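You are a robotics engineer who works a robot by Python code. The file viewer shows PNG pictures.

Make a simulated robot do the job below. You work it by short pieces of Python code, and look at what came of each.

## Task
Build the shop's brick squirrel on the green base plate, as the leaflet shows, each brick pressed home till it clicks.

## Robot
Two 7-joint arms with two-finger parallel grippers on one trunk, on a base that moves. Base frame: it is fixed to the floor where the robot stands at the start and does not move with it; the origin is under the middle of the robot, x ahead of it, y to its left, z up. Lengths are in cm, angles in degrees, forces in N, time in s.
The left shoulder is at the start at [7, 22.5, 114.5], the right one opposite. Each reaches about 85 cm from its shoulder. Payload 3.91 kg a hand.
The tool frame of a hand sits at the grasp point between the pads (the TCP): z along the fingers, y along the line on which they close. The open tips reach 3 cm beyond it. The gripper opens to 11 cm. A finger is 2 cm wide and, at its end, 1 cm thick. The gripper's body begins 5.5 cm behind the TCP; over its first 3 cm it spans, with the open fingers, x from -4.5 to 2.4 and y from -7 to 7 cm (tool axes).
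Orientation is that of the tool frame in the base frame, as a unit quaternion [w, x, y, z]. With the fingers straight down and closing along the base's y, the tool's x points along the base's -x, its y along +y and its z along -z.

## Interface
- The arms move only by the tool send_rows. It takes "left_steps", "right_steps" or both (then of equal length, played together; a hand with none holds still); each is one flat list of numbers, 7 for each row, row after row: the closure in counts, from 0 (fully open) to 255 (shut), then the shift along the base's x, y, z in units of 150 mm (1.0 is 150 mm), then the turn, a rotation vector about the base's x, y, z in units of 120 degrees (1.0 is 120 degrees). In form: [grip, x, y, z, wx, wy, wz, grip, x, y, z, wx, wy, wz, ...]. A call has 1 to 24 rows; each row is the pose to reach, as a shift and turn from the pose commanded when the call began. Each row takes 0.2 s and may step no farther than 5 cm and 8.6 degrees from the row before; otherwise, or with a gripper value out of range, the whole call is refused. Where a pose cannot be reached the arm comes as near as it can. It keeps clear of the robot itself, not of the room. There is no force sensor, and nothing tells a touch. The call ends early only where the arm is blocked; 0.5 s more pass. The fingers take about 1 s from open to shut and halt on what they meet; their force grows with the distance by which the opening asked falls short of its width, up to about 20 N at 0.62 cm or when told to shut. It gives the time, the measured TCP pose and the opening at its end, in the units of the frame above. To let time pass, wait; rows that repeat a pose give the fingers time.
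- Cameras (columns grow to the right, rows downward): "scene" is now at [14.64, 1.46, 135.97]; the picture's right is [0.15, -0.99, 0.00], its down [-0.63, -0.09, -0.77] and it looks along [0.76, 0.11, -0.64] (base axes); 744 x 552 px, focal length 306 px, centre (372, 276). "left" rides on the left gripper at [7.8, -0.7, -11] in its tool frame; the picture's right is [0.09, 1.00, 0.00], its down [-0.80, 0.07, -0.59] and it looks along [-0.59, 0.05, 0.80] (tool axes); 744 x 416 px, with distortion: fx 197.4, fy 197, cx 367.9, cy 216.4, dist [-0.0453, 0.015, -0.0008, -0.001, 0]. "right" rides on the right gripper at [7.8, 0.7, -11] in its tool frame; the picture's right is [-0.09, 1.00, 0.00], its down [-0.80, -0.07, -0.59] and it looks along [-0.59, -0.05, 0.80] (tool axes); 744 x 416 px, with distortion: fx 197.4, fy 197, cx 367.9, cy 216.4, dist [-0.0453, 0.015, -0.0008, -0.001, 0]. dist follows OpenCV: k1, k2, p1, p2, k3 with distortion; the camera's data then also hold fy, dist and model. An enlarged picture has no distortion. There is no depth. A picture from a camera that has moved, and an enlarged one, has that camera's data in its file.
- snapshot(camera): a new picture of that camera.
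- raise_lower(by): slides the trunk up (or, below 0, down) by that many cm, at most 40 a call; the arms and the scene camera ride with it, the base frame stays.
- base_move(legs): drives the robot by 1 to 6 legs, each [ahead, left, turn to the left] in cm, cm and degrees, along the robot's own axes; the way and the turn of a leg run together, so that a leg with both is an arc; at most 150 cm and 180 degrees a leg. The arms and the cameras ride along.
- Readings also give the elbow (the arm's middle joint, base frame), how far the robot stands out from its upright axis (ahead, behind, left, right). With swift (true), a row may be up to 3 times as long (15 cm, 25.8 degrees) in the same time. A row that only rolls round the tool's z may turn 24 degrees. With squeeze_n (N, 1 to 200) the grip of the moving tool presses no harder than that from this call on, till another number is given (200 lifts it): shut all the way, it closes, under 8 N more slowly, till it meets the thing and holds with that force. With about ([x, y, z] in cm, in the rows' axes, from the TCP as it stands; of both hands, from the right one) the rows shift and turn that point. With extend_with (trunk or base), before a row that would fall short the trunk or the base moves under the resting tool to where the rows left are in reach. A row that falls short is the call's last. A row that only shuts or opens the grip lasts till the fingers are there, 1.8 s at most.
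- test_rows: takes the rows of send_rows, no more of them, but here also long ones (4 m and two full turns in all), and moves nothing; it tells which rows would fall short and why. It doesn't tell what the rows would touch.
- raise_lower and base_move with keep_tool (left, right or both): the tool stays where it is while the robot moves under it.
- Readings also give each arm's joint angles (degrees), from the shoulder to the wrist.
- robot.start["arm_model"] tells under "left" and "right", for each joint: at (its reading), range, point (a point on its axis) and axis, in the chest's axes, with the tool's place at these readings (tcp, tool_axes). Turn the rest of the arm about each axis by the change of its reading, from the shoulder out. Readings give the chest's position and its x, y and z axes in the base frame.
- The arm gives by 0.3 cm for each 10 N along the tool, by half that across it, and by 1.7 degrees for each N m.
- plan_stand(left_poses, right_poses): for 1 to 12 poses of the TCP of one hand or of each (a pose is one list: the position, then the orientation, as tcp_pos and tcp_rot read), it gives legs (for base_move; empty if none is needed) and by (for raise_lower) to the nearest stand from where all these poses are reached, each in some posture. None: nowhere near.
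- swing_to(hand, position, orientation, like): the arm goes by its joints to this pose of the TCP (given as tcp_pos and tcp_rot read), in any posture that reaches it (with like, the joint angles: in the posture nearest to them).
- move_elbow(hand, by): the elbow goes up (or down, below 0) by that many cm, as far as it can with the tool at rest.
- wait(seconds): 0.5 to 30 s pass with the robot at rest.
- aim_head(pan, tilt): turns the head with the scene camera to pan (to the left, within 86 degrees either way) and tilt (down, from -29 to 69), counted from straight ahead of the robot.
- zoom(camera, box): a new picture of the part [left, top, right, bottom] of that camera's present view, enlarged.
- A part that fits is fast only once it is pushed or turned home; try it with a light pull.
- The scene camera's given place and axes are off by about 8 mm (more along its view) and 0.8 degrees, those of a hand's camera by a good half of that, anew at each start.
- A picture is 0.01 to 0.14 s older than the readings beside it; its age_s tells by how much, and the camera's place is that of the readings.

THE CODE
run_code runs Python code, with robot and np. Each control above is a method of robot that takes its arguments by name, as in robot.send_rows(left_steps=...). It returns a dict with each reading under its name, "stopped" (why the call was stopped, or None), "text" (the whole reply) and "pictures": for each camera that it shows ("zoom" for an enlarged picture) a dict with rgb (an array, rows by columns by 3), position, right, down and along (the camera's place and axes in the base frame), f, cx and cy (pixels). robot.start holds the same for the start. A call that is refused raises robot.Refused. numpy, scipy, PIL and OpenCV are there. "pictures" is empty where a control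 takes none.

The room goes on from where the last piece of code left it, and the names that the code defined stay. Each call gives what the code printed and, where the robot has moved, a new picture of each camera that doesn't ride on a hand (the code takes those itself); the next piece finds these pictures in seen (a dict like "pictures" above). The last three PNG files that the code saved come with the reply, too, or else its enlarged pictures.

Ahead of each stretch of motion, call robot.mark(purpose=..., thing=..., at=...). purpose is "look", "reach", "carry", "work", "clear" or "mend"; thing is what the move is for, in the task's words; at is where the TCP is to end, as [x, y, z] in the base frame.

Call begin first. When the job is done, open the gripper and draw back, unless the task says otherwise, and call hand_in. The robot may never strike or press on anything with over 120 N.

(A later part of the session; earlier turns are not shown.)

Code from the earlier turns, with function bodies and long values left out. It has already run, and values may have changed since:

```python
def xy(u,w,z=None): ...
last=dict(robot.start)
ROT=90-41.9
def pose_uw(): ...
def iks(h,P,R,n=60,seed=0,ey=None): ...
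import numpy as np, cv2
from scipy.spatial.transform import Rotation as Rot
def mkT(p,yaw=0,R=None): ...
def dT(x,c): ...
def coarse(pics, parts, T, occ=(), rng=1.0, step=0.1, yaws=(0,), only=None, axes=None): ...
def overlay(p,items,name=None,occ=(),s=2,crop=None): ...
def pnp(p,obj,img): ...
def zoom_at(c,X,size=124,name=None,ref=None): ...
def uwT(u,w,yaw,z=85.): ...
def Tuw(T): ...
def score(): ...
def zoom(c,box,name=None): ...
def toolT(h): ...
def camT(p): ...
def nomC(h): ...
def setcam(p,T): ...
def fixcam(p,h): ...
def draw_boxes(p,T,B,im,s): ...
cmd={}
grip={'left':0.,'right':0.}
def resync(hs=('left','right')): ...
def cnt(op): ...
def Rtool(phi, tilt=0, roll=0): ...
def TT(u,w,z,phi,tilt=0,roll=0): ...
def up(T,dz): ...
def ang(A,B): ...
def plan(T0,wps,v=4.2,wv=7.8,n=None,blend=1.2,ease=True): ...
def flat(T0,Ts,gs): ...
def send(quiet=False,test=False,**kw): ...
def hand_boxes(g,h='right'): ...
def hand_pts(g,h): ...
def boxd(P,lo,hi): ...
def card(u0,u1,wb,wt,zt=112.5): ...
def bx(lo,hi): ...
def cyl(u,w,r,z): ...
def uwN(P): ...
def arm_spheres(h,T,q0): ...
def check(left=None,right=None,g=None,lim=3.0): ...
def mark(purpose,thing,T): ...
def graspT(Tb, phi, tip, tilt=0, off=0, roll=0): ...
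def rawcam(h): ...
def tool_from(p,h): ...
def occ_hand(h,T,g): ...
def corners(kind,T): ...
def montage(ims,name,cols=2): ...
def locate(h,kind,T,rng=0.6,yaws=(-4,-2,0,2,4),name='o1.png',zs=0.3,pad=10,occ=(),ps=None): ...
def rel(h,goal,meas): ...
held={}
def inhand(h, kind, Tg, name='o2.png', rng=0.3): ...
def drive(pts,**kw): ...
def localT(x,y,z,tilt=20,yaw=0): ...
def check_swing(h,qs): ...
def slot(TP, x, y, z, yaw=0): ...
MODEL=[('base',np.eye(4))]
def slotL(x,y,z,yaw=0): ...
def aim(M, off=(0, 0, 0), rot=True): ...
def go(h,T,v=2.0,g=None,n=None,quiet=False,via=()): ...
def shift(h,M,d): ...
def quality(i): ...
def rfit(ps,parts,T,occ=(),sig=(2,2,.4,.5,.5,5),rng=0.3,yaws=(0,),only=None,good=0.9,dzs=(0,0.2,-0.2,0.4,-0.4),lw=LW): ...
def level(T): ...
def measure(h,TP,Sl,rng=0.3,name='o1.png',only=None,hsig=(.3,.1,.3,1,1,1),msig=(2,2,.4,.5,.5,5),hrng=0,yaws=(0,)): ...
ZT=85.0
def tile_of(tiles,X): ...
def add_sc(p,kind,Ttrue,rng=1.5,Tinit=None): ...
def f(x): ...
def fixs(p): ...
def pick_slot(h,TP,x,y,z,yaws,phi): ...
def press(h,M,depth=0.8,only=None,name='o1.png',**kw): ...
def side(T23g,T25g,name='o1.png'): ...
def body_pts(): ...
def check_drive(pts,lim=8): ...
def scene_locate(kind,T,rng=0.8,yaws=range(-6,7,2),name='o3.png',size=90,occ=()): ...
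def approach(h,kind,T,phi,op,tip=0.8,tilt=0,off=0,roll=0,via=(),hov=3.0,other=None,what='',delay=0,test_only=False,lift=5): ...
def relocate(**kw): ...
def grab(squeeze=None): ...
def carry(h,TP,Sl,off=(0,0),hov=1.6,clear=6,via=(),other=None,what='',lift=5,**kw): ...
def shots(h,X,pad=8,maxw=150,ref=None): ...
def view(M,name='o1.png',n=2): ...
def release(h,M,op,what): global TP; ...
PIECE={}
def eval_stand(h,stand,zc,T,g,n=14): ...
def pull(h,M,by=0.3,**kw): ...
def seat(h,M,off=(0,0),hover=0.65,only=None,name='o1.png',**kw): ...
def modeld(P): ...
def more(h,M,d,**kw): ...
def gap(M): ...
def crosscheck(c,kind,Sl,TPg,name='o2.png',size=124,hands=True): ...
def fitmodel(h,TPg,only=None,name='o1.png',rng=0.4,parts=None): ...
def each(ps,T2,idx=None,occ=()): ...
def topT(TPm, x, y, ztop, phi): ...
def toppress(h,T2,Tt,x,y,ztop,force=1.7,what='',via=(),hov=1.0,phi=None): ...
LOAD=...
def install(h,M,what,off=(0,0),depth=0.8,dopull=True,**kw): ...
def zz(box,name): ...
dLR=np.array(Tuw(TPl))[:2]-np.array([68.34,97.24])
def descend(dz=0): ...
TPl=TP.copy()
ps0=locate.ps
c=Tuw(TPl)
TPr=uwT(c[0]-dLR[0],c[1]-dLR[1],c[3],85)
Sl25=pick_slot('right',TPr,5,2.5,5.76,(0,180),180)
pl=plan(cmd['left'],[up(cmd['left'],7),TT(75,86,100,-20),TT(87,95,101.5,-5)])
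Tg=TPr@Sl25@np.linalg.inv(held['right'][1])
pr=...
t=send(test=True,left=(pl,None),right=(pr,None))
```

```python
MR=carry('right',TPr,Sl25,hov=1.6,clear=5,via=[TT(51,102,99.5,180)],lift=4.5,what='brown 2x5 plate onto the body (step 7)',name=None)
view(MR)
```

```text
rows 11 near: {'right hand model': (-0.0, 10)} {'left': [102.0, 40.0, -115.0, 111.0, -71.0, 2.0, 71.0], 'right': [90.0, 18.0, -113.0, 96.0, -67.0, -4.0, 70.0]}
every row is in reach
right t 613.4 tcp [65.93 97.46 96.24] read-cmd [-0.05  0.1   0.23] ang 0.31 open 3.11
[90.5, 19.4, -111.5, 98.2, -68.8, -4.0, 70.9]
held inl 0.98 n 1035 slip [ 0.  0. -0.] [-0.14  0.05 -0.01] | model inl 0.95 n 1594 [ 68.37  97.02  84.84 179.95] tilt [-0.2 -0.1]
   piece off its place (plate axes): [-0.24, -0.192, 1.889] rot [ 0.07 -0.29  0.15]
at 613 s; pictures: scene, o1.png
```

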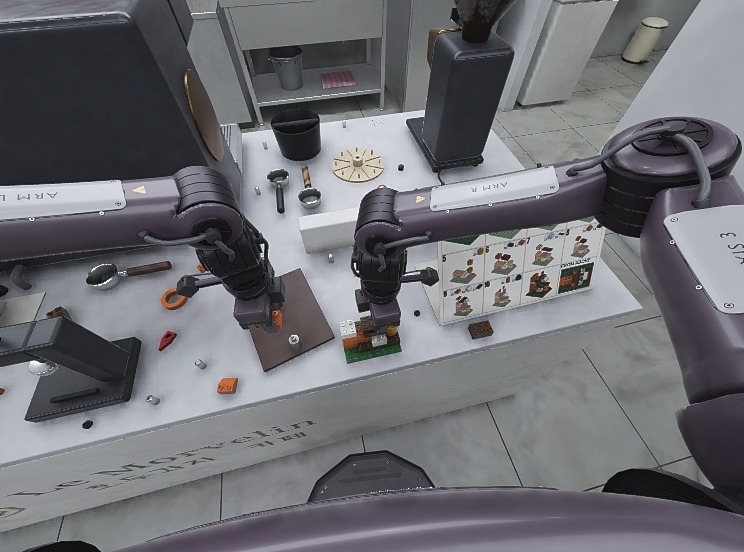

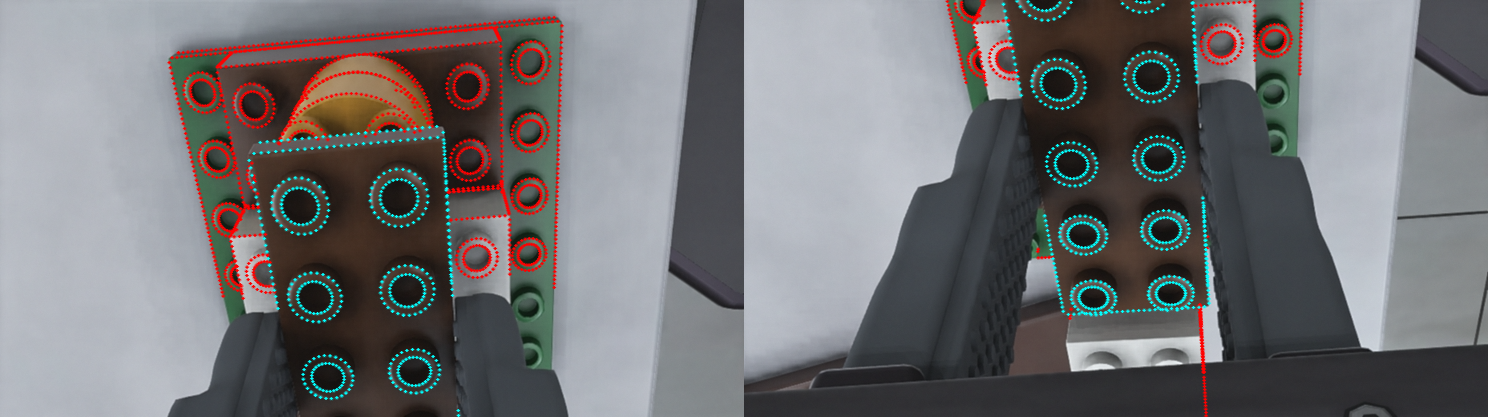

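```python
MR,ok=install('right',MR,'brown 2x5 plate (step 7)',depth=0.6,dopull=False)
```

```text
held inl 0.97 n 1044 slip [-0. -0. -0.] [ 0.03 -0.06 -0.01] | model inl 0.93 n 1502 [  68.31   97.17   84.88 -179.91] tilt [-0.3  -0.09]
   piece off its place (plate axes): [-0.086, -0.029, 0.605] rot [0.02 0.22 0.15]
held inl 0.96 n 1059 slip [-0. -0.  0.] [ 0.03 -0.01 -0.01] | model inl 0.93 n 1583 [ 68.36  97.22  84.91 179.94] tilt [-0.16 -0.06]
   piece off its place (plate axes): [0.091, 0.026, 0.402] rot [0.04 0.29 0.15]
held inl 0.96 n 1045 slip [ 0.  0. -0.] [-0.06  0.01  0.  ] | model inl 0.93 n 1593 [  68.37   97.16   84.94 -179.81] tilt [-0.18 -0.06]
   piece off its place (plate axes): [-0.013, 0.012, 0.335] rot [-0.05  0.15 -0.01]
right t 617.5 tcp [65.76 97.18 94.51] read-cmd [0.02 0.02 1.09] ang 0.37 open 3.11
held inl 0.95 n 1035 slip [ 0.02 -0.01 -0.2 ] [1.24 0.01 0.03] | model inl 0.94 n 1476 [  68.23   97.     84.98 -179.88] tilt [-0.02 -0.03]
   piece off its place (plate axes): [-0.011, 0.013, 0.249] rot [1.04 0.1  0.03]
   gap on axis 0.263 inl 0.94
NOT DONE [-0.05 -0.02  2.8 ]
at 618 s; pictures: scene, o1.png
```

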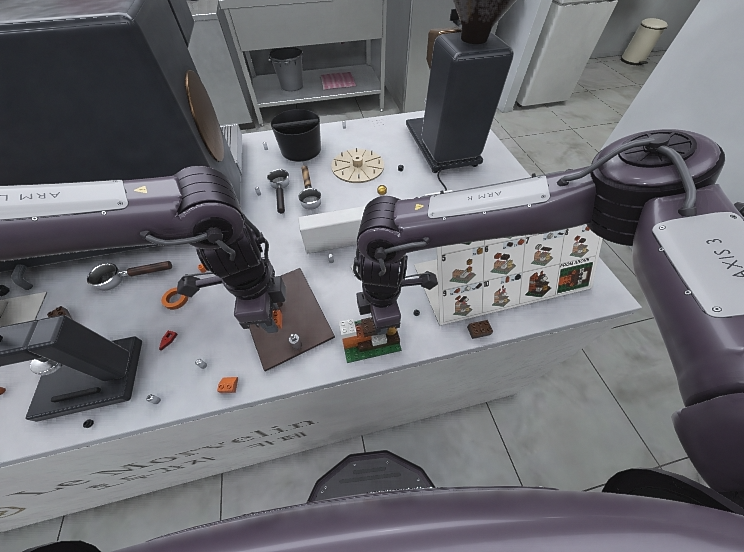

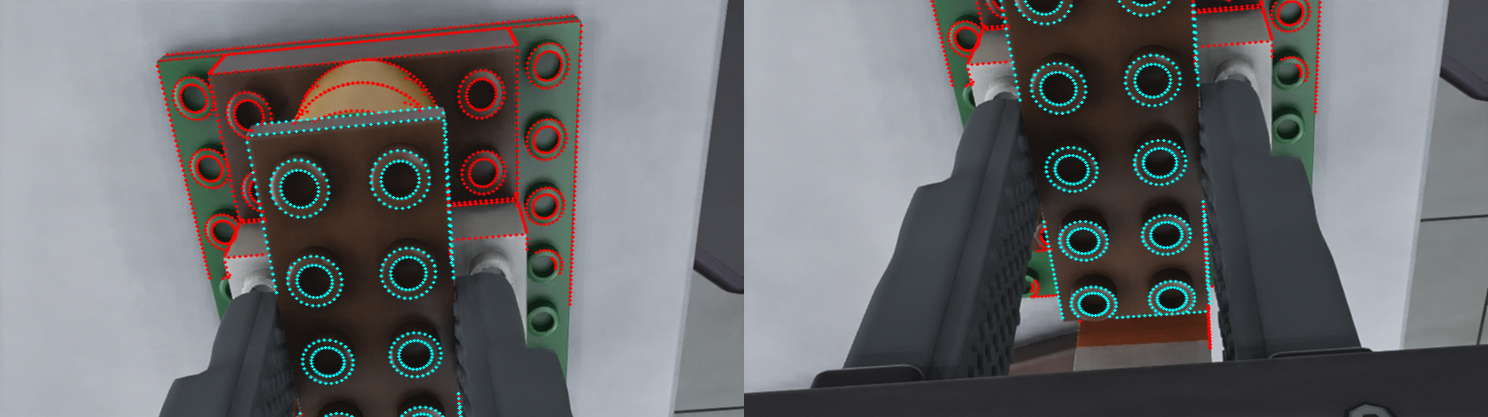

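```python
mark('work','press home: brown 2x5 plate (step 7)',up(cmd['right'],1.5))
T0=up(cmd['right'],0.85)
send(quiet=True,right=([T0,T0,up(T0,1.2),up(T0,2.6),up(T0,2.6)],[255,cnt(4.4),cnt(4.4),cnt(4.4),255]))
held['right']=None
T2,ps,i=fitmodel('right',MR['TP'],parts=MODEL+[('p25',up(Sl25,0.25))],name='o1.png');print(Tuw(T2),i['inl'],last['right_opening'])
Tt=tool_from(ps[0],'right');print(Tuw(Tt),Tuw(cmd['right']))
```

```text
[ 68.5   96.99  84.76 179.73] 0.9311080902444463 0.0
[ 66.04  97.08  96.89 179.69] [ 65.73  97.16  96.87 179.87]
at 620 s; pictures: scene, o1.png
```

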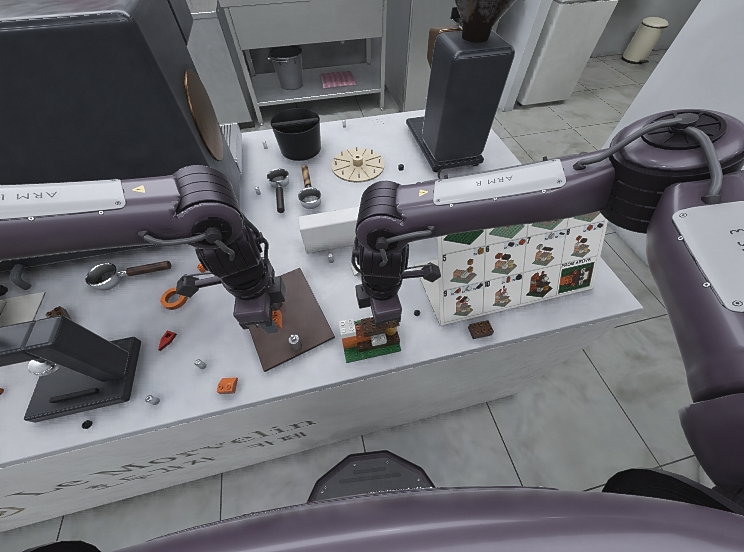

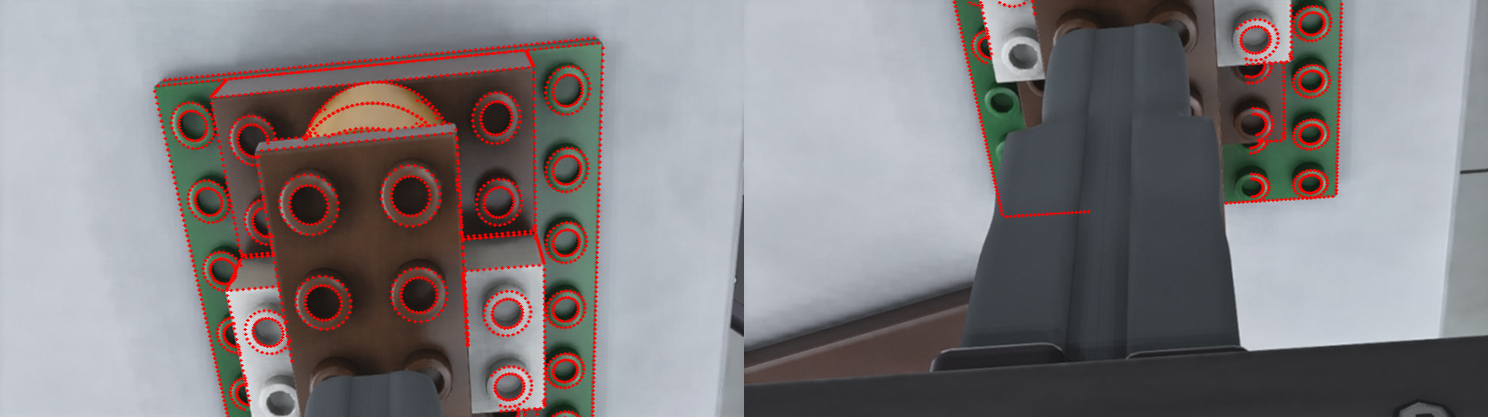

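```python
p,g=toppress('right',T2,Tt,5,2.5,6.40,force=2.0,what='brown 2x5 plate (step 7)',hov=0.8)
send(right=(p,None))
MODEL.append(('p25',Sl25))
T3,ps,i=fitmodel('right',T2,name='o1.png');print(Tuw(T3),i['inl'])
each(ps,T3,idx=[4,5,len(MODEL)-1])
Tt=tool_from(ps[0],'right');print('tips over plate top',(np.linalg.inv(T3)@Tt@mkT([0,0,3]))[:3,3]-[0,0,0.64+6.4])
```

```text
right t 621.6 tcp [66.04 97.08 95.46] read-cmd [0.24 0.01 2.24] ang 0.72 open 0.0
[ 68.42  96.98  84.84 179.76] 0.9260198647874464
4 b24 [-0.01 -0.    0.02] [ 0.08  0.43 -0.03] n 393 inl 0.95 sd [0.02 0.24 0.27]
5 b24 [0.   0.   0.04] [0.07 0.43 0.05] n 366 inl 0.96 sd [0.02 0.29 0.26]
12 p25 [ 0.01 -0.01  0.02] [-0.48 -0.02  0.02] n 355 inl 0.97 sd [0.03 0.43 0.45]
tips over plate top [ 2.29 -0.07  0.43]
at 622 s; pictures: scene, o1.png
```

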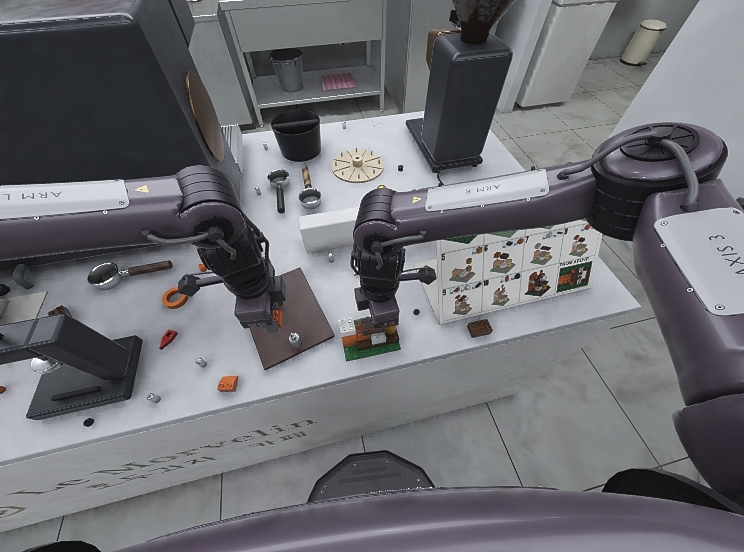

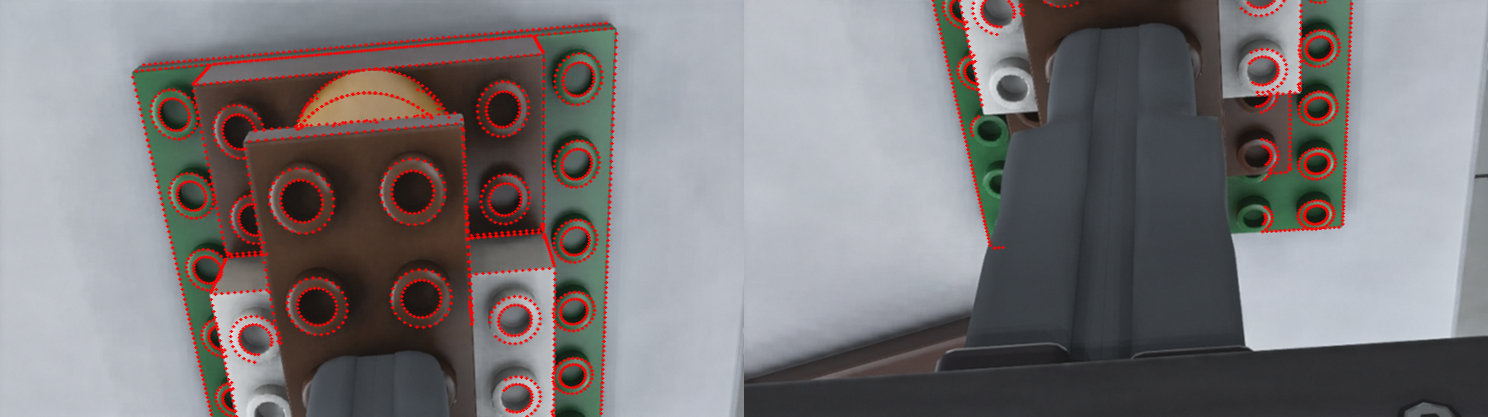

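```python
TP=level(T3);TP[2,3]=ZT;TPr=TP.copy()
T23=scene_locate('b23',uwT(43.2,101.4,179.3,85),rng=1.0,yaws=range(-4,5,2),size=60)
c=Tuw(TPr);TPl=uwT(c[0]-0.38,c[1]+0.15,c[3],85)
SlO=pick_slot('left',TPl,0.5,2.5,7.68,(0,90,180,270),0)
TgO=TPl@SlO@np.linalg.inv(held['left'][1]);print(Tuw(TgO))
pl=[cmd['left']]*3+plan(cmd['left'],[up(TgO,4.5),up(TgO,1.6)])
viaR=[up(cmd['right'],5.5),TT(52,102.5,99.5,180)]
approach('right','b23',T23,179.3,4.6,tip=0.6,via=viaR,other={'left':(pl,None)},test_only=True,lift=4)
```

```text
scene b23 [ 42.44 101.46  85.13 179.21] 0.96
[72.86 97.1  97.04 -0.59]
rows 11 near: {'right hand model': (0.7, 0), 'left hand model': (1.9, 10), 'right hand leaflet': (0.6, 10)} {'left': [93.0, 13.0, -111.0, 94.0, -70.0, 2.0, 87.0], 'right': [87.0, 53.0, -123.0, 98.0, -55.0, -6.0, 37.0]}
every row is in reach
at 622 s; pictures: scene, o3.png
```

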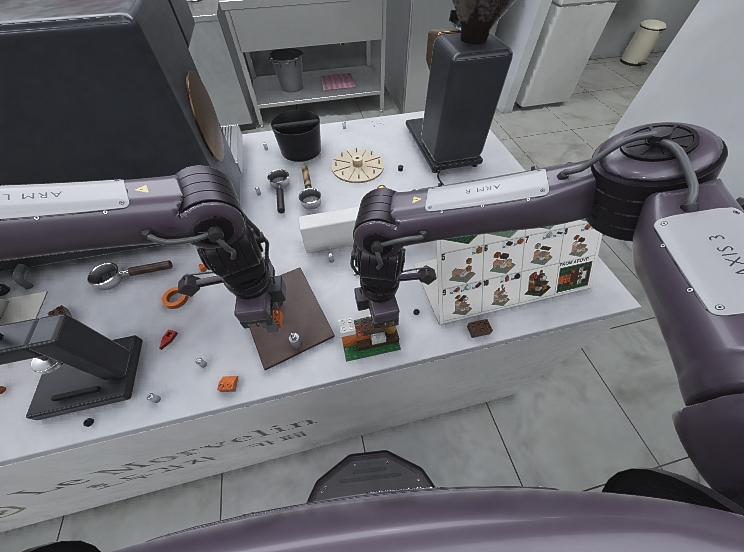

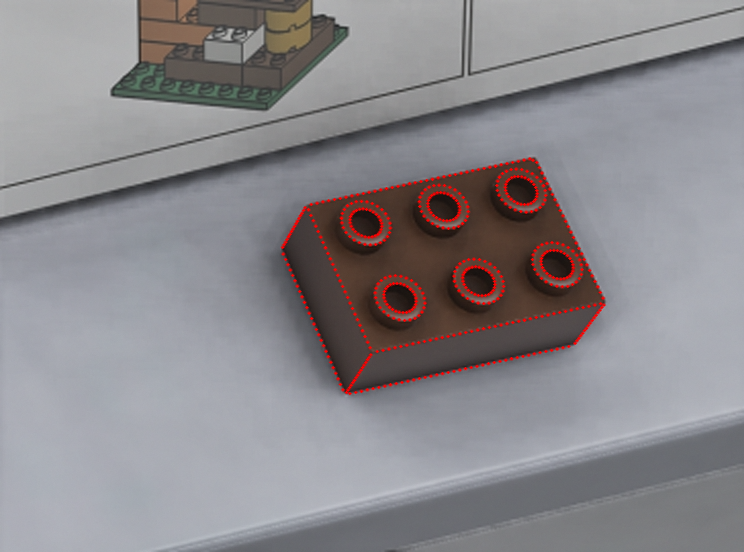

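```python
def approach(h,kind,T,phi,op,tip=0.8,tilt=0,off=0,roll=0,via=(),hov=3.0,other=None,what='',delay=0,test_only=False,lift=5,keep=0):
    gT=graspT(T,phi,tip,tilt=tilt,off=off,roll=roll)
    p=[cmd[h]]*delay+plan(cmd[h],list(via)+[gT@mkT([0,0,-hov-lift]),gT@mkT([0,0,-hov])])
    kw={h:(p,[grip[h]]*keep+[cnt(op)]*(len(p)-keep))};kw.update(other or {})
    check(g={h:op},**{k:v[0]+([gT] if k==h else []) for k,v in kw.items()});t=send(test=True,**kw);print(t)
    approach.last=dict(h=h,kind=kind,T=T,dphi=phi-Tuw(T)[3],tip=tip,tilt=tilt,off=off,roll=roll)
    if test_only or not t.startswith('every'): return None
    mark('reach',what,gT);send(**kw)
    return True
approach('right','b23',T23,179.3,4.5,tip=0.9,via=viaR,other={'left':(pl,None)},lift=4,keep=3,what='second brown 2x3 brick (step 8), while the orange 2x2 comes to the tail')
T23=relocate(name='o2.png')
ML=measure('left',TPl,SlO,rng=0.6,yaws=(-1,0,1));view(ML)
```

```text
rows 11 near: {'right hand model': (0.6, 0), 'left hand model': (1.9, 10), 'right hand leaflet': (0.8, 10)} {'left': [93.0, 13.0, -111.0, 94.0, -70.0, 2.0, 87.0], 'right': [87.0, 53.0, -123.0, 98.0, -55.0, -6.0, 37.0]}
every row is in reach
left t 624.5 tcp [72.86 97.22 98.6 ] read-cmd [ 0.01  0.12 -0.04] ang 0.34 open 3.07
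right t 624.5 tcp [ 42.34 101.26  92.48] read-cmd [-0.1  -0.19  0.45] ang 0.17 open 4.48
fit n=488 med=0.32px inl=0.93 sd [0.01 0.01 0.02 0.19 0.2  0.1 ] moved [ 0.03 -0.04 -0.23 -0.13 -0.22  0.07]
b23 at [ 42.58 101.24  84.9  179.27]
held inl 0.93 n 647 slip [-0.   -0.    0.01] [ 0.05 -0.05  0.07] | model inl 0.95 n 2464 [ 68.12  97.09  85.07 179.93] tilt [-0.1   0.06]
   piece off its place (plate axes): [0.011, -0.174, 1.587] rot [-0.19 -0.15 -0.41]
at 625 s; pictures: scene, o2.png, o1.png
```

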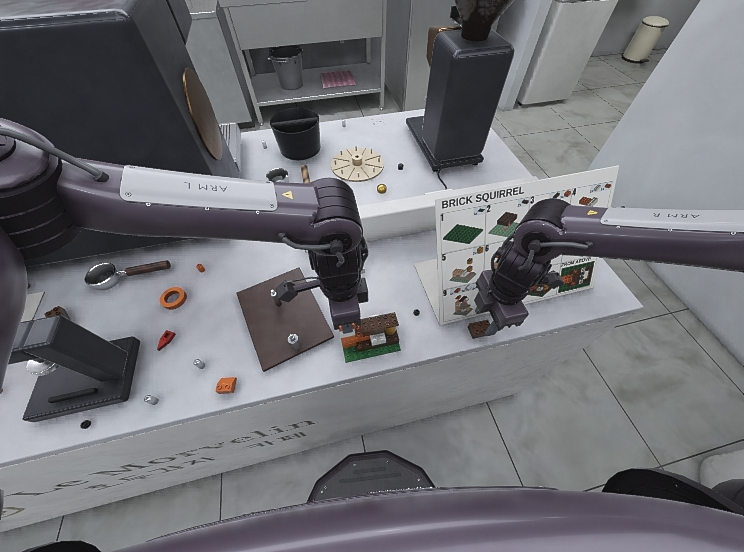

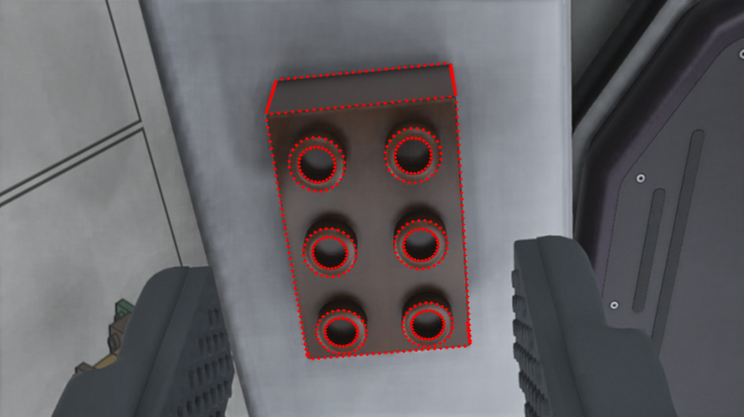

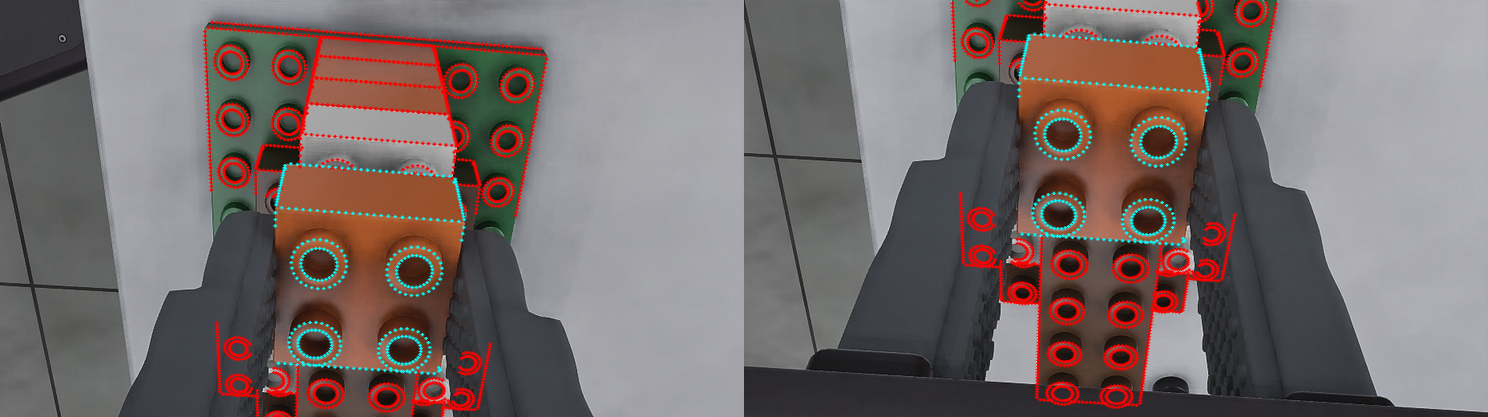

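```python
grab()
mark('carry','orange 2x2 brick onto the tail (step 8)',TgO)
ML,ok=install('left',ML,'orange 2x2 brick (step 8)',depth=0.8,dopull=False)
if ok:
    ML=pull('left',ML,by=0.4);gap(ML)
TOS=scene_locate('slope',PIECE['OS'],size=60)
```

```text
right t 626.7 tcp [ 42.48 101.42  88.66] read-cmd [-0.04 -0.1   0.1 ] ang 0.08 open 3.08
fit n=465 med=0.32px inl=0.93 sd [0.01 0.01 0.02 0.22 0.23 0.1 ] moved [-0.04  0.11  0.18 -0.05 -0.47  0.54]
in hand [ 0.03 -0.03  3.72] change [ 0.03 -0.03 -0.18] [-0.32 -0.35 -0.54]
held inl 0.95 n 641 slip [-0.  0.  0.] [-0.09 -0.03  0.02] | model inl 0.95 n 2326 [ 68.12  97.13  85.03 179.9 ] tilt [-0.14 -0.04]
   piece off its place (plate axes): [0.035, 0.139, 0.661] rot [ 0.3  -0.13  0.06]
held inl 0.94 n 647 slip [ 0.   -0.01 -0.01] [ 0.11 -0.03  0.04] | model inl 0.96 n 2371 [ 68.18  97.08  85.1  179.94] tilt [-0.19  0.18]
   piece off its place (plate axes): [-0.101, 0.011, 0.44] rot [ 0.22 -0.42 -0.02]
held inl 0.95 n 644 slip [-0. -0.  0.] [ 0.    0.04 -0.01] | model inl 0.94 n 2291 [ 68.14  97.15  85.11 179.96] tilt [-0.12  0.06]
   piece off its place (plate axes): [0.025, -0.01, 0.364] rot [ 0.21 -0.24 -0.03]
left t 629.7 tcp [72.83 97.03 96.98] read-cmd [ 0.03 -0.06  0.94] ang 0.38 open 3.07
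held inl 0.94 n 644 slip [-0.   -0.01 -0.01] [ 0.39 -0.1   0.06] | model inl 0.96 n 2209 [ 67.98  97.23  85.17 179.98] tilt [-0.09 -0.08]
   piece off its place (plate axes): [0.004, -0.008, -0.002] rot [-0.01 -0.46 -0.05]
   gap on axis -0.026 inl 0.92
OK [-0.05 -0.02  3.72]
held inl 0.95 n 649 slip [ 0.   -0.   -0.03] [ 0.01 -0.12  0.05] | model inl 0.96 n 2219 [  67.98   97.15   85.41 -179.99] tilt [-0.42  0.12]
   piece off its place (plate axes): [0.002, -0.011, 0.001] rot [-0.08 -0.53 -0.07]
   model lifted by 0.24
   gap on axis -0.029 inl 0.93
scene slope [ 100.12  100.97   85.08 -100.25] 0.93
at 631 s; pictures: scene, o2.png, o1.png, o3.png
```

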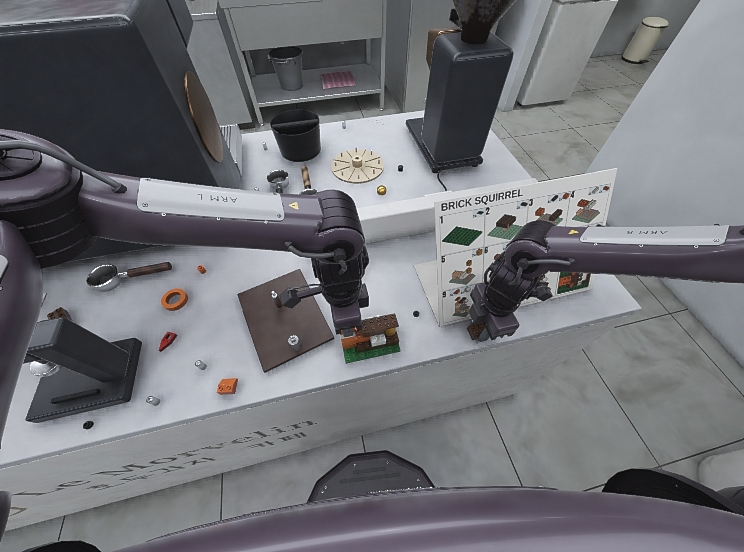

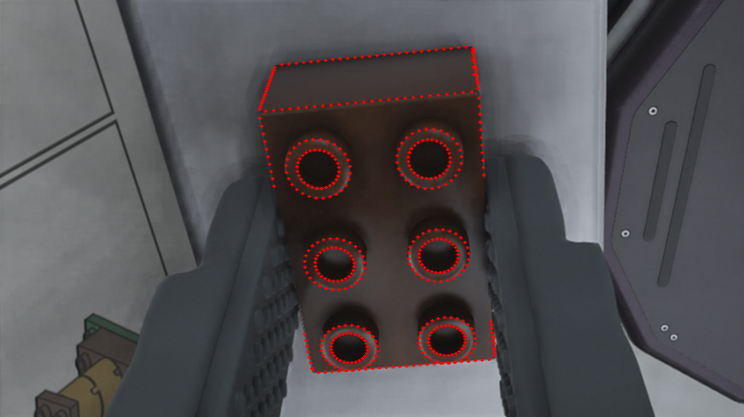

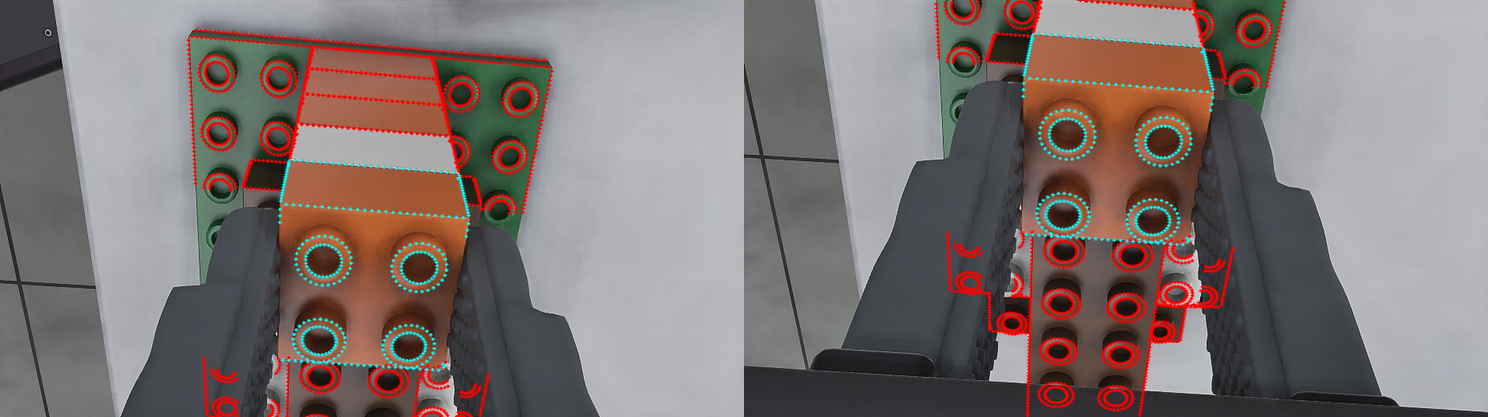

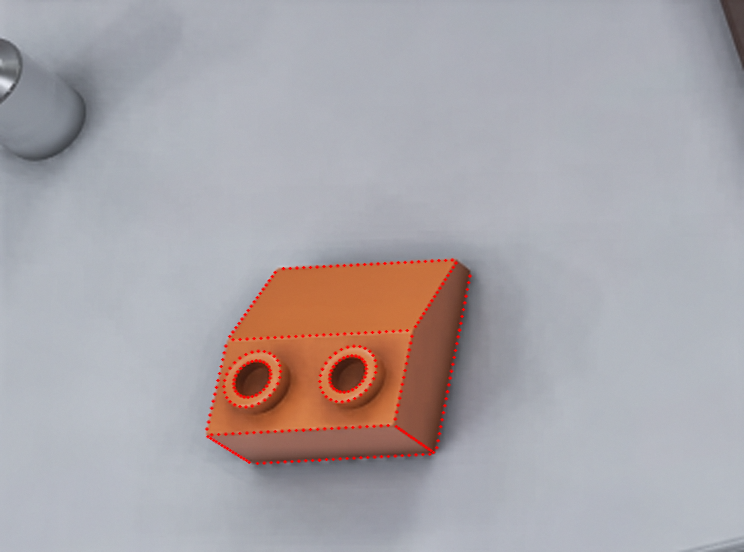

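```python
release('left',ML,4.6,'orange 2x2 brick (step 8)')
TPl=TP.copy();c=Tuw(TPl);print(c);TPr=uwT(c[0]+0.35,c[1]-0.1,c[3],85)
Sl23=pick_slot('right',TPr,4,2.5,6.40,(0,180),180)
Tg=TPr@mkT([0.3,0,0])@Sl23@np.linalg.inv(held['right'][1]);print(Tuw(Tg))
pr=[cmd['right']]*2+plan(cmd['right'],[up(cmd['right'],6),TT(51,102.3,100.5,180),up(Tg,5),up(Tg,1.6)])
viaL=[up(cmd['left'],4.2),TT(85,99,101.5,-45)]
approach('left','slope',TOS,-100.25,5.2,tip=0.45,via=viaL,other={'right':(pr,None)},test_only=True,lift=4)
print(robot.start['arm_model']['left'].keys() if hasattr(robot.start['arm_model']['left'],'keys') else robot.start['arm_model']['left'])
```

```text
[  67.98   97.15   85.   -179.99]
[ 67.29  97.1   95.76 179.57]
rows 18 near: {'left hand model': (1.1, 0), 'right hand leaflet': (1.2, 0), 'right hand model': (1.9, 17)} {'left': [100.0, 53.0, -146.0, 112.0, -43.0, -10.0, -41.0], 'right': [91.0, 16.0, -110.0, 95.0, -70.0, -2.0, 72.0]}
every row is in reach
dict_keys(['at', 'range', 'point', 'axis', 'slides', 'tcp', 'tool_axes'])
at 632 s; pictures: scene
```

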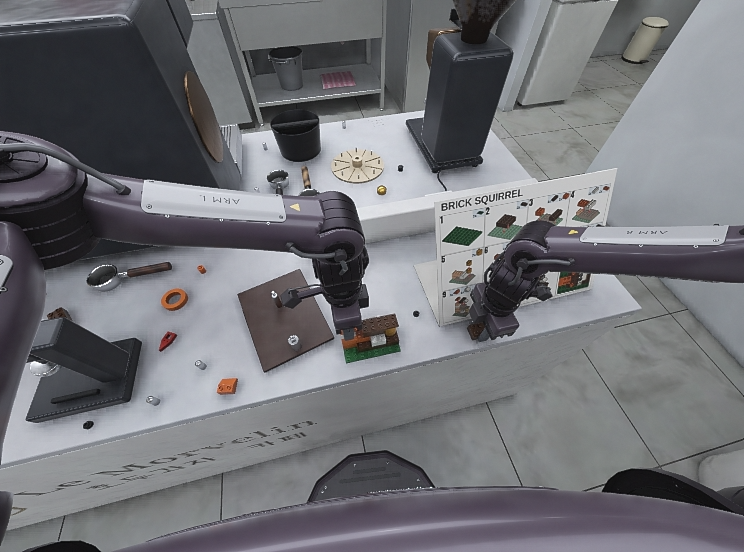

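```python
print(robot.start['arm_model']['left']['range'])
approach('left','slope',TOS,-100.25,5.2,tip=0.45,via=viaL,other={'right':(pr,None)},lift=4,what='orange slope brick, while the second brown 2x3 is carried to the model')
TOS=relocate(name='o2.png')
MR=measure('right',TPr,Sl23,rng=0.6,yaws=(-1,0,1));view(MR)
```

```text
[[-66.0, 170.0], [-23.0, 147.0], [-147.0, 147.0], [2.0, 144.0], [-84.0, 84.0], [-115.0, 115.0], [-172.0, 172.0]]
rows 18 near: {'left hand model': (1.1, 0), 'right hand leaflet': (1.2, 0), 'right hand model': (1.9, 17)} {'left': [100.0, 53.0, -146.0, 112.0, -43.0, -10.0, -41.0], 'right': [91.0, 16.0, -110.0, 95.0, -70.0, -2.0, 72.0]}
every row is in reach
left t 636.5 tcp [100.07 101.03  91.64] read-cmd [-0.05  0.06  0.11] ang 0.30 open 5.17
right t 636.5 tcp [67.25 97.11 97.39] read-cmd [-0.05  0.01  0.03] ang 0.17 open 3.08
fit n=280 med=0.40px inl=0.95 sd [0.01 0.01 0.03 0.27 0.26 0.23] moved [ 0.01 -0.01  0.03  0.14 -0.28  0.37]
slope at [100.05 101.18  85.11 -99.88]
held inl 0.94 n 661 slip [ 0.    0.   -0.01] [-0.02 -0.13  0.05] | model inl 0.97 n 2144 [ 68.32  96.99  84.88 179.77] tilt [-0.16 -0.26]
   piece off its place (plate axes): [0.161, -0.084, 1.702] rot [0.18 0.14 0.17]
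at 637 s; pictures: scene, o2.png, o1.png
```

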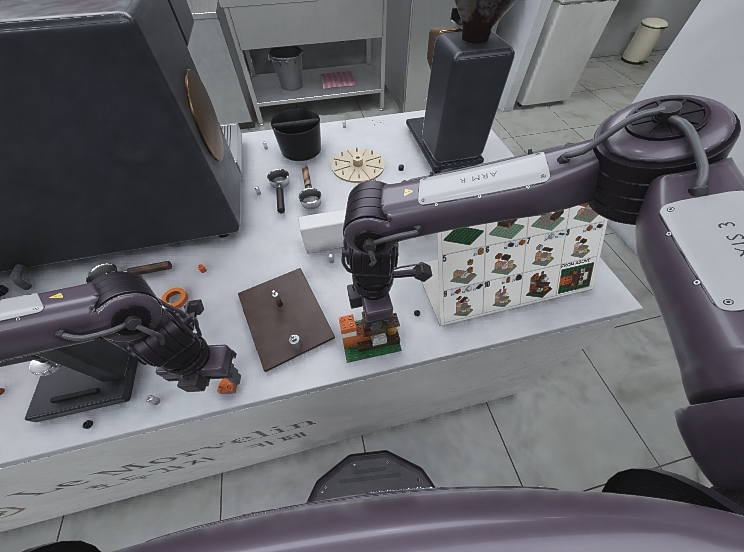

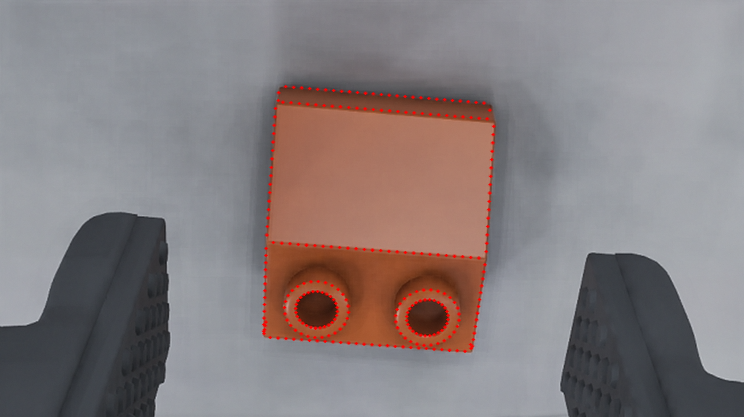

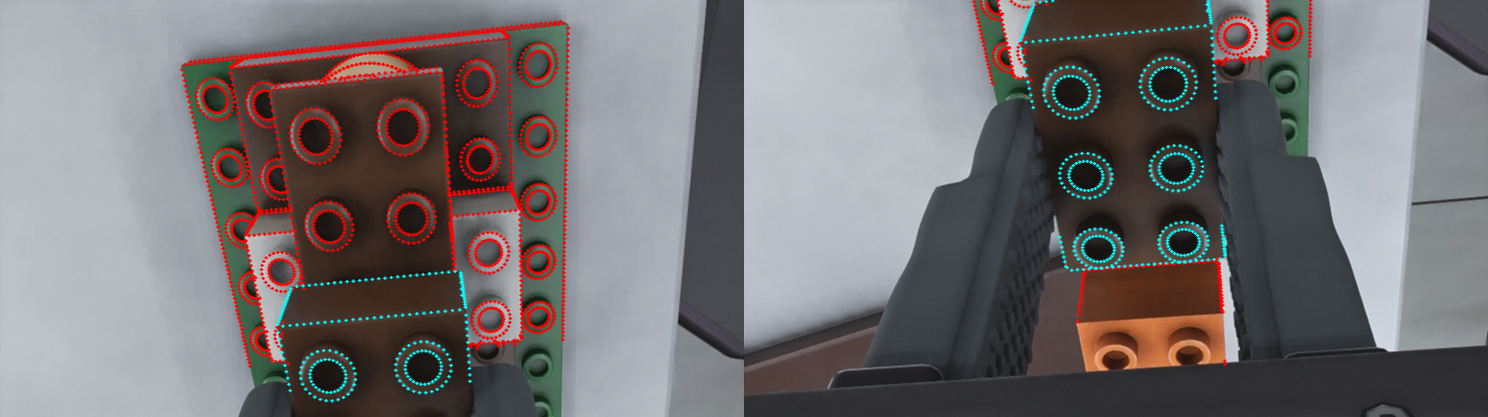

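```python
approach.last['tip']=0.5
grab()
mark('carry','second brown 2x3 brick onto the plate (step 8)',MR['TP']@Sl23@np.linalg.inv(held['right'][1]))
MR,ok=install('right',MR,'brown 2x3 brick (step 8)',depth=0.9,dopull=False)
if ok:
    MR=pull('right',MR,by=0.4);gap(MR)
```

```text
left t 638.6 tcp [100.   101.08  88.43] read-cmd [-0.08 -0.13  0.02] ang 0.26 open 3.09
fit n=216 med=0.37px inl=0.85 sd [0.02 0.03 0.03 0.72 0.57 0.58] moved [-0.03 -0.01  0.04  0.5  -0.46  0.04]
in hand [-0.09 -0.    3.46] change [-0.09 -0.   -0.04] [-0.18 -0.66 -0.04]
held inl 0.97 n 660 slip [ 0. -0.  0.] [0.03 0.07 0.02] | model inl 0.97 n 2088 [ 68.33  96.96  84.87 179.66] tilt [-0.25 -0.19]
   piece off its place (plate axes): [-0.095, -0.011, 0.654] rot [0.22 0.01 0.18]
held inl 0.97 n 662 slip [-0. -0.  0.] [ 0.03 -0.02 -0.02] | model inl 0.95 n 2121 [ 68.3   97.05  84.94 179.72] tilt [-0.2  -0.12]
   piece off its place (plate axes): [-0.04, 0.004, 0.298] rot [0.26 0.08 0.11]
right t 641.3 tcp [67.59 96.91 95.67] read-cmd [ 0.22 -0.09  1.02] ang 0.43 open 3.1
held inl 0.98 n 650 slip [-0.    0.01 -0.1 ] [-0.47 -0.73  0.08] | model inl 0.95 n 2043 [ 68.35  96.93  84.9  179.73] tilt [-0.24 -0.11]
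   piece off its place (plate axes): [-0.034, 0.003, -0.05] rot [-0.11  0.28 -0.  ]
   gap on axis -0.009 inl 0.98
OK [ 0.03 -0.02  3.61]
held inl 0.98 n 637 slip [-0.   -0.   -0.01] [ 0.1  -0.06  0.01] | model inl 0.94 n 2038 [ 68.32  96.85  85.14 179.68] tilt [-0.23 -0.3 ]
   piece off its place (plate axes): [-0.038, 0.005, -0.051] rot [-0.08  0.38  0.01]
   model lifted by 0.24
   gap on axis -0.010 inl 0.98
at 642 s; pictures: scene, o2.png, o1.png
```

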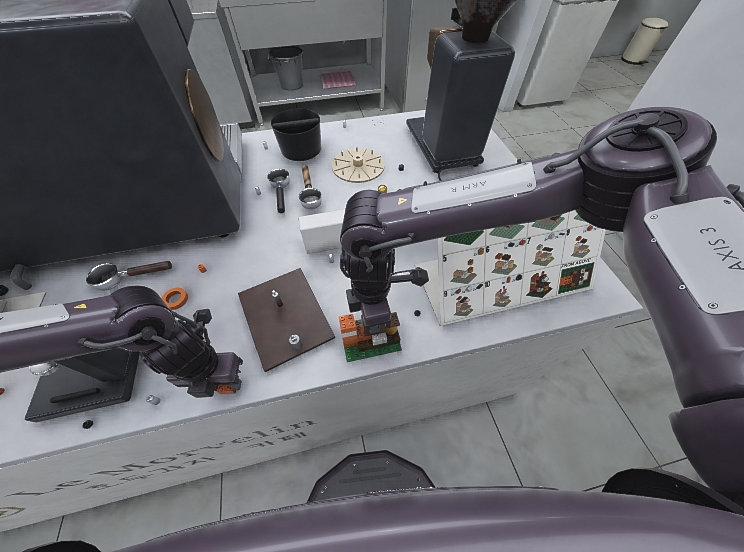

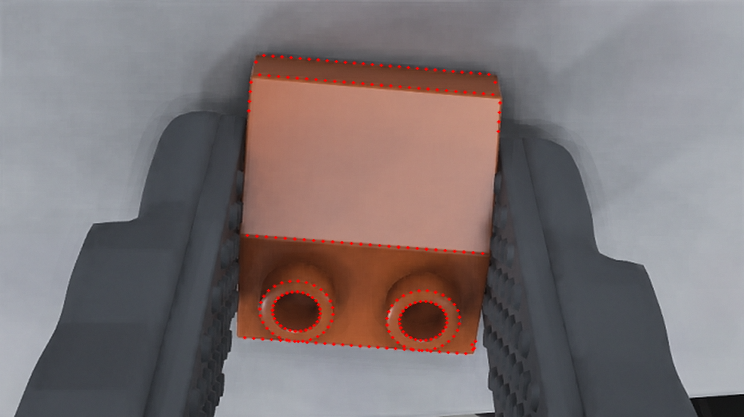

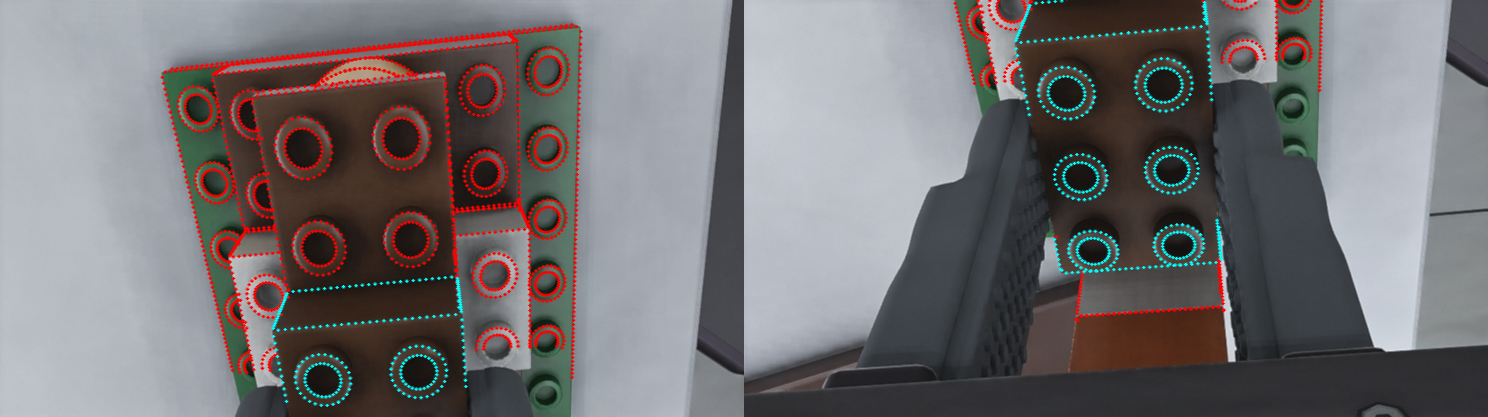

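```python
release('right',MR,4.6,'brown 2x3 brick (step 8)')
TPr=TP.copy()
print(last['chest position'],last['trunk travel left (down, up)'],pose_uw())
TWS=uwT(66.9,77.2,6.7,85)
for zc in (134.2,130,126):
  for phi,tilt in ((6.7,0),(186.7,0)):
    gT=graspT(TWS,phi,0.5,tilt=tilt)
    for h in ('right','left'):
        hb,o=eval_stand(h,pose_uw(),zc,gT,5.0,n=10)
        print(zc,phi,h,hb,o[-2:])
```

```text
[188.89, 75.11, 133.64] [-83.2, 10.8] [ 75.95 140.13 -97.4 ]
134.2 6.7 right (3.6, 'rail') [(7.6, [61, -18, -10, 7, 0, -69, 97]), (7.6, [61, -18, -10, 7, 0, -69, 97])]
134.2 6.7 left (3.6, 'rail') []
134.2 186.7 right (3.6, 'rail') [(7.6, [61, -18, -10, 7, 0, -69, -83]), (7.6, [61, -18, -10, 7, 0, -69, -83])]
134.2 186.7 left (3.6, 'rail') []
130 6.7 right (3.6, 'rail') [(6.5, [52, -14, -14, 30, -17, -83, 113]), (7.6, [50, -16, -13, 32, -6, -84, 103])]
130 6.7 left (3.6, 'rail') [(7.6, [66, -17, -18, 5, -30, -70, -24]), (7.6, [67, -17, -18, 4, -30, -69, -25])]
130 186.7 right (3.6, 'rail') [(4.9, [69, -15, -22, 2, -39, -66, -46]), (7.6, [50, -16, -13, 32, -5, -84, -78])]
130 186.7 left (3.6, 'rail') [(7.6, [56, -16, -14, 23, -18, -80, 143]), (7.6, [58, -23, -7, 18, 25, -77, 103])]
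126 6.7 right (3.6, 'rail') [(7.6, [49, -16, -13, 41, -5, -91, 101]), (7.6, [49, -15, -13, 41, -7, -91, 103])]
126 6.7 left (3.6, 'rail') [(7.6, [57, -15, -13, 28, -34, -85, -23]), (7.6, [72, -16, -21, 2, -47, -68, -9])]
126 186.7 right (3.6, 'rail') [(4.4, [73, -15, -25, 2, -54, -65, -32]), (7.6, [49, -16, -13, 41, -5, -91, -78])]
126 186.7 left (3.6, 'rail') [(7.6, [55, -23, -12, 28, 34, -86, 96]), (7.6, [60, -15, -14, 24, -40, -83, 163])]
at 643 s; pictures: scene
```

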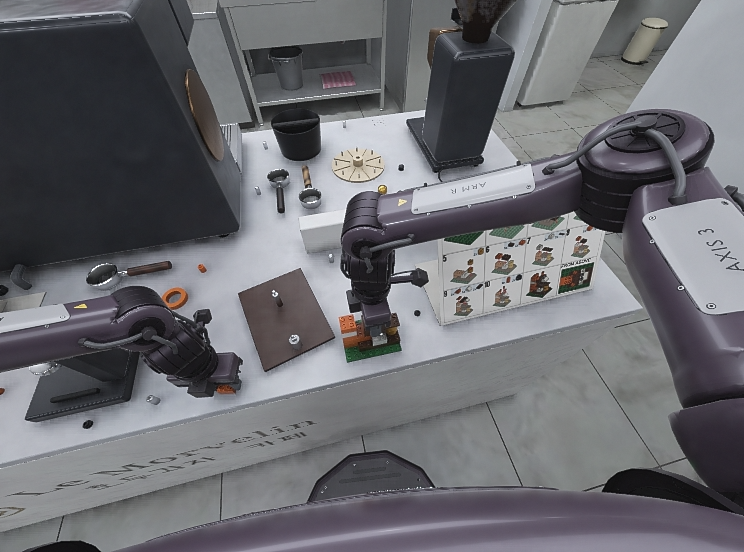

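```python
def best_ik(h,stand,zc,T,n=8):
    A=Rot.from_euler('z',stand[2]-ROT,degrees=True).as_matrix();c=xy(stand[0],stand[1],zc)+A@[0.4,0.1,0]
    s=iks(h,A.T@(T[:3,3]-c),A.T@T[:3,:3],n=n)
    if not s: return None
    s=sorted(s,key=lambda a:-a[0]);return round(float(s[0][0]),0),np.round(s[0][1]).astype(int).tolist()
poses={'R WS':('right',graspT(TWS,6.7,0.5)),'R WSplace':('right',TT(65.3,97,97.5,180)),'R rp11a':('right',TT(55.5,93.3,88,160,0)),
 'L OSplace':('left',TT(73,97,98.7,0)),'L r11a':('left',TT(108.3,67.8,88.5,-90,0)),'L r11a tilt':('left',TT(108.3,67.8,88.5,90,20)),'L r11a tilt2':('left',TT(108.3,67.8,88.5,90,-20)),'L rp11b':('left',TT(127.3,102.3,88,-90,0))}
for st in [(76,137.5,-90),(80,137.5,-90),(80,137.5,-97)]:
  for zc in (133.6,127):
    print(st,zc)
    for k,(h,T) in poses.items(): print('   ',k,best_ik(h,st,zc,T))
```

```text
(76, 137.5, -90) 133.6
    R WS (8.0, [40, -15, -10, 43, 48, -83, 53])
    R WSplace (2.0, [78, 34, -94, 107, -82, -13, 72])
    R rp11a (16.0, [0, -4, 5, 99, -27, -99, -49])
    L OSplace (5.0, [85, 8, -101, 92, -79, -5, 84])
    L r11a None
    L r11a tilt None
    L r11a tilt2 None
    L rp11b (25.0, [34, 83, -66, 88, -59, -5, -88])
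(76, 137.5, -90) 127
    R WS (11.0, [43, -12, -21, 48, 66, -97, 41])
    R WSplace (3.0, [94, 35, -101, 113, -81, 0, 78])
    R rp11a (6.0, [1, -1, -2, 108, -3, -109, -65])
    L OSplace (2.0, [94, 9, -98, 97, -82, 3, 88])
    L r11a None
    L r11a tilt (30.0, [40, 7, 10, 54, -11, -74, -1])
    L r11a tilt2 None
    L rp11b (22.0, [100, 8, 125, 98, 53, 6, -14])
(80, 137.5, -90) 133.6
    R WS (17.0, [33, -6, -9, 57, 3, -90, 90])
    R WSplace (3.0, [79, 42, -95, 110, -81, -12, 67])
    R rp11a (13.0, [5, -9, 22, 95, -59, -102, -33])
    L OSplace (15.0, [94, -2, -111, 88, -69, 5, 90])
    L r11a None
    L r11a tilt None
    L r11a tilt2 None
    L rp11b (26.0, [42, 82, -75, 94, -58, -8, -81])
(80, 137.5, -90) 127
    R WS (15.0, [34, -5, -15, 65, 24, -100, 74])
    R WSplace (0.0, [91, 42, -97, 115, -84, -2, 73])
    R rp11a (3.0, [65, 53, -81, 99, -81, -17, 64])
    L OSplace (0.0, [93, 1, -96, 89, -84, 3, 88])
    L r11a (5.0, [69, 3, 5, 7, 15, -76, 161])
    L r11a tilt (28.0, [39, 5, 5, 56, -10, -75, 3])
    L r11a tilt2 None
    L rp11b (19.0, [103, 3, 128, 104, 49, 4, -14])
(80, 137.5, -97) 133.6
    R WS (11.0, [40, -12, -13, 44, 10, -85, 85])
    R WSplace (1.0, [77, 32, -92, 102, -83, -13, 63])
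    R rp11a (13.0, [11, -9, 15, 87, -66, -102, -24])
    L OSplace (3.0, [83, 10, -98, 92, -81, -7, 89])
    L r11a (4.0, [63, 10, 12, 6, 18, -68, 156])
    L r11a tilt None
    L r11a tilt2 None
    L rp11b (39.0, [-11, 95, -34, 99, -45, -2, -76])
(80, 137.5, -97) 127
    R WS (18.0, [88, -5, -127, 38, -63, 27, -144])
    R WSplace (3.0, [93, 32, -100, 109, -81, 0, 70])
    R rp11a (6.0, [6, -3, -1, 102, -11, -109, -66])
    L OSplace (0.0, [92, 11, -96, 97, -84, 2, 93])
    L r11a (20.0, [59, 18, 2, 22, -47, -80, -143])
    L r11a tilt (29.0, [76, 42, -94, 56, -55, -8, 109])
    L r11a tilt2 None
    L rp11b (35.0, [-13, 112, -36, 108, -38, 7, -66])
at 643 s; pictures: none, as the robot has not moved
```

```python
pl=plan(cmd['left'],[up(cmd['left'],7),TT(92,102,102.5,-50)])
pr=plan(cmd['right'],[up(cmd['right'],5.5),TT(63.5,95,103,235)])
check(left=pl,right=pr);t=send(test=True,left=(pl,None),right=(pr,None));print(t)
if t.startswith('every'):
    mark('reach','white slope brick (step 9)',graspT(TWS,6.7,0.5))
    send(left=(pl,None),right=(pr,cnt(5.0)))
    print(LOAD)
    check_drive([(80,137.5,-94)])
```

```text
rows 10 near: {'right hand model': (0.8, 0)} {'left': [100.0, 55.0, -111.0, 127.0, -76.0, -4.0, 28.0], 'right': [106.0, 21.0, -118.0, 99.0, -65.0, 11.0, 15.0]}
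every row is in reach
left t 645.6 tcp [ 92.02 102.03 102.54] read-cmd [0.02 0.03 0.04] ang 0.14 open 3.09
right t 645.6 tcp [ 63.46  94.94 103.18] read-cmd [-0.04 -0.06  0.18] ang 0.27 open 4.96
{'left': 2, 'right': 2}
{'arm leaflet': (6.4, 0.0, 0.0), 'arm post1': (6.0, 0.0, 0.0), 'arm model': (3.5, 0.0, 0.6), 'base counter': (4.5, 0.0, 1.0)}
at 646 s; pictures: scene
```

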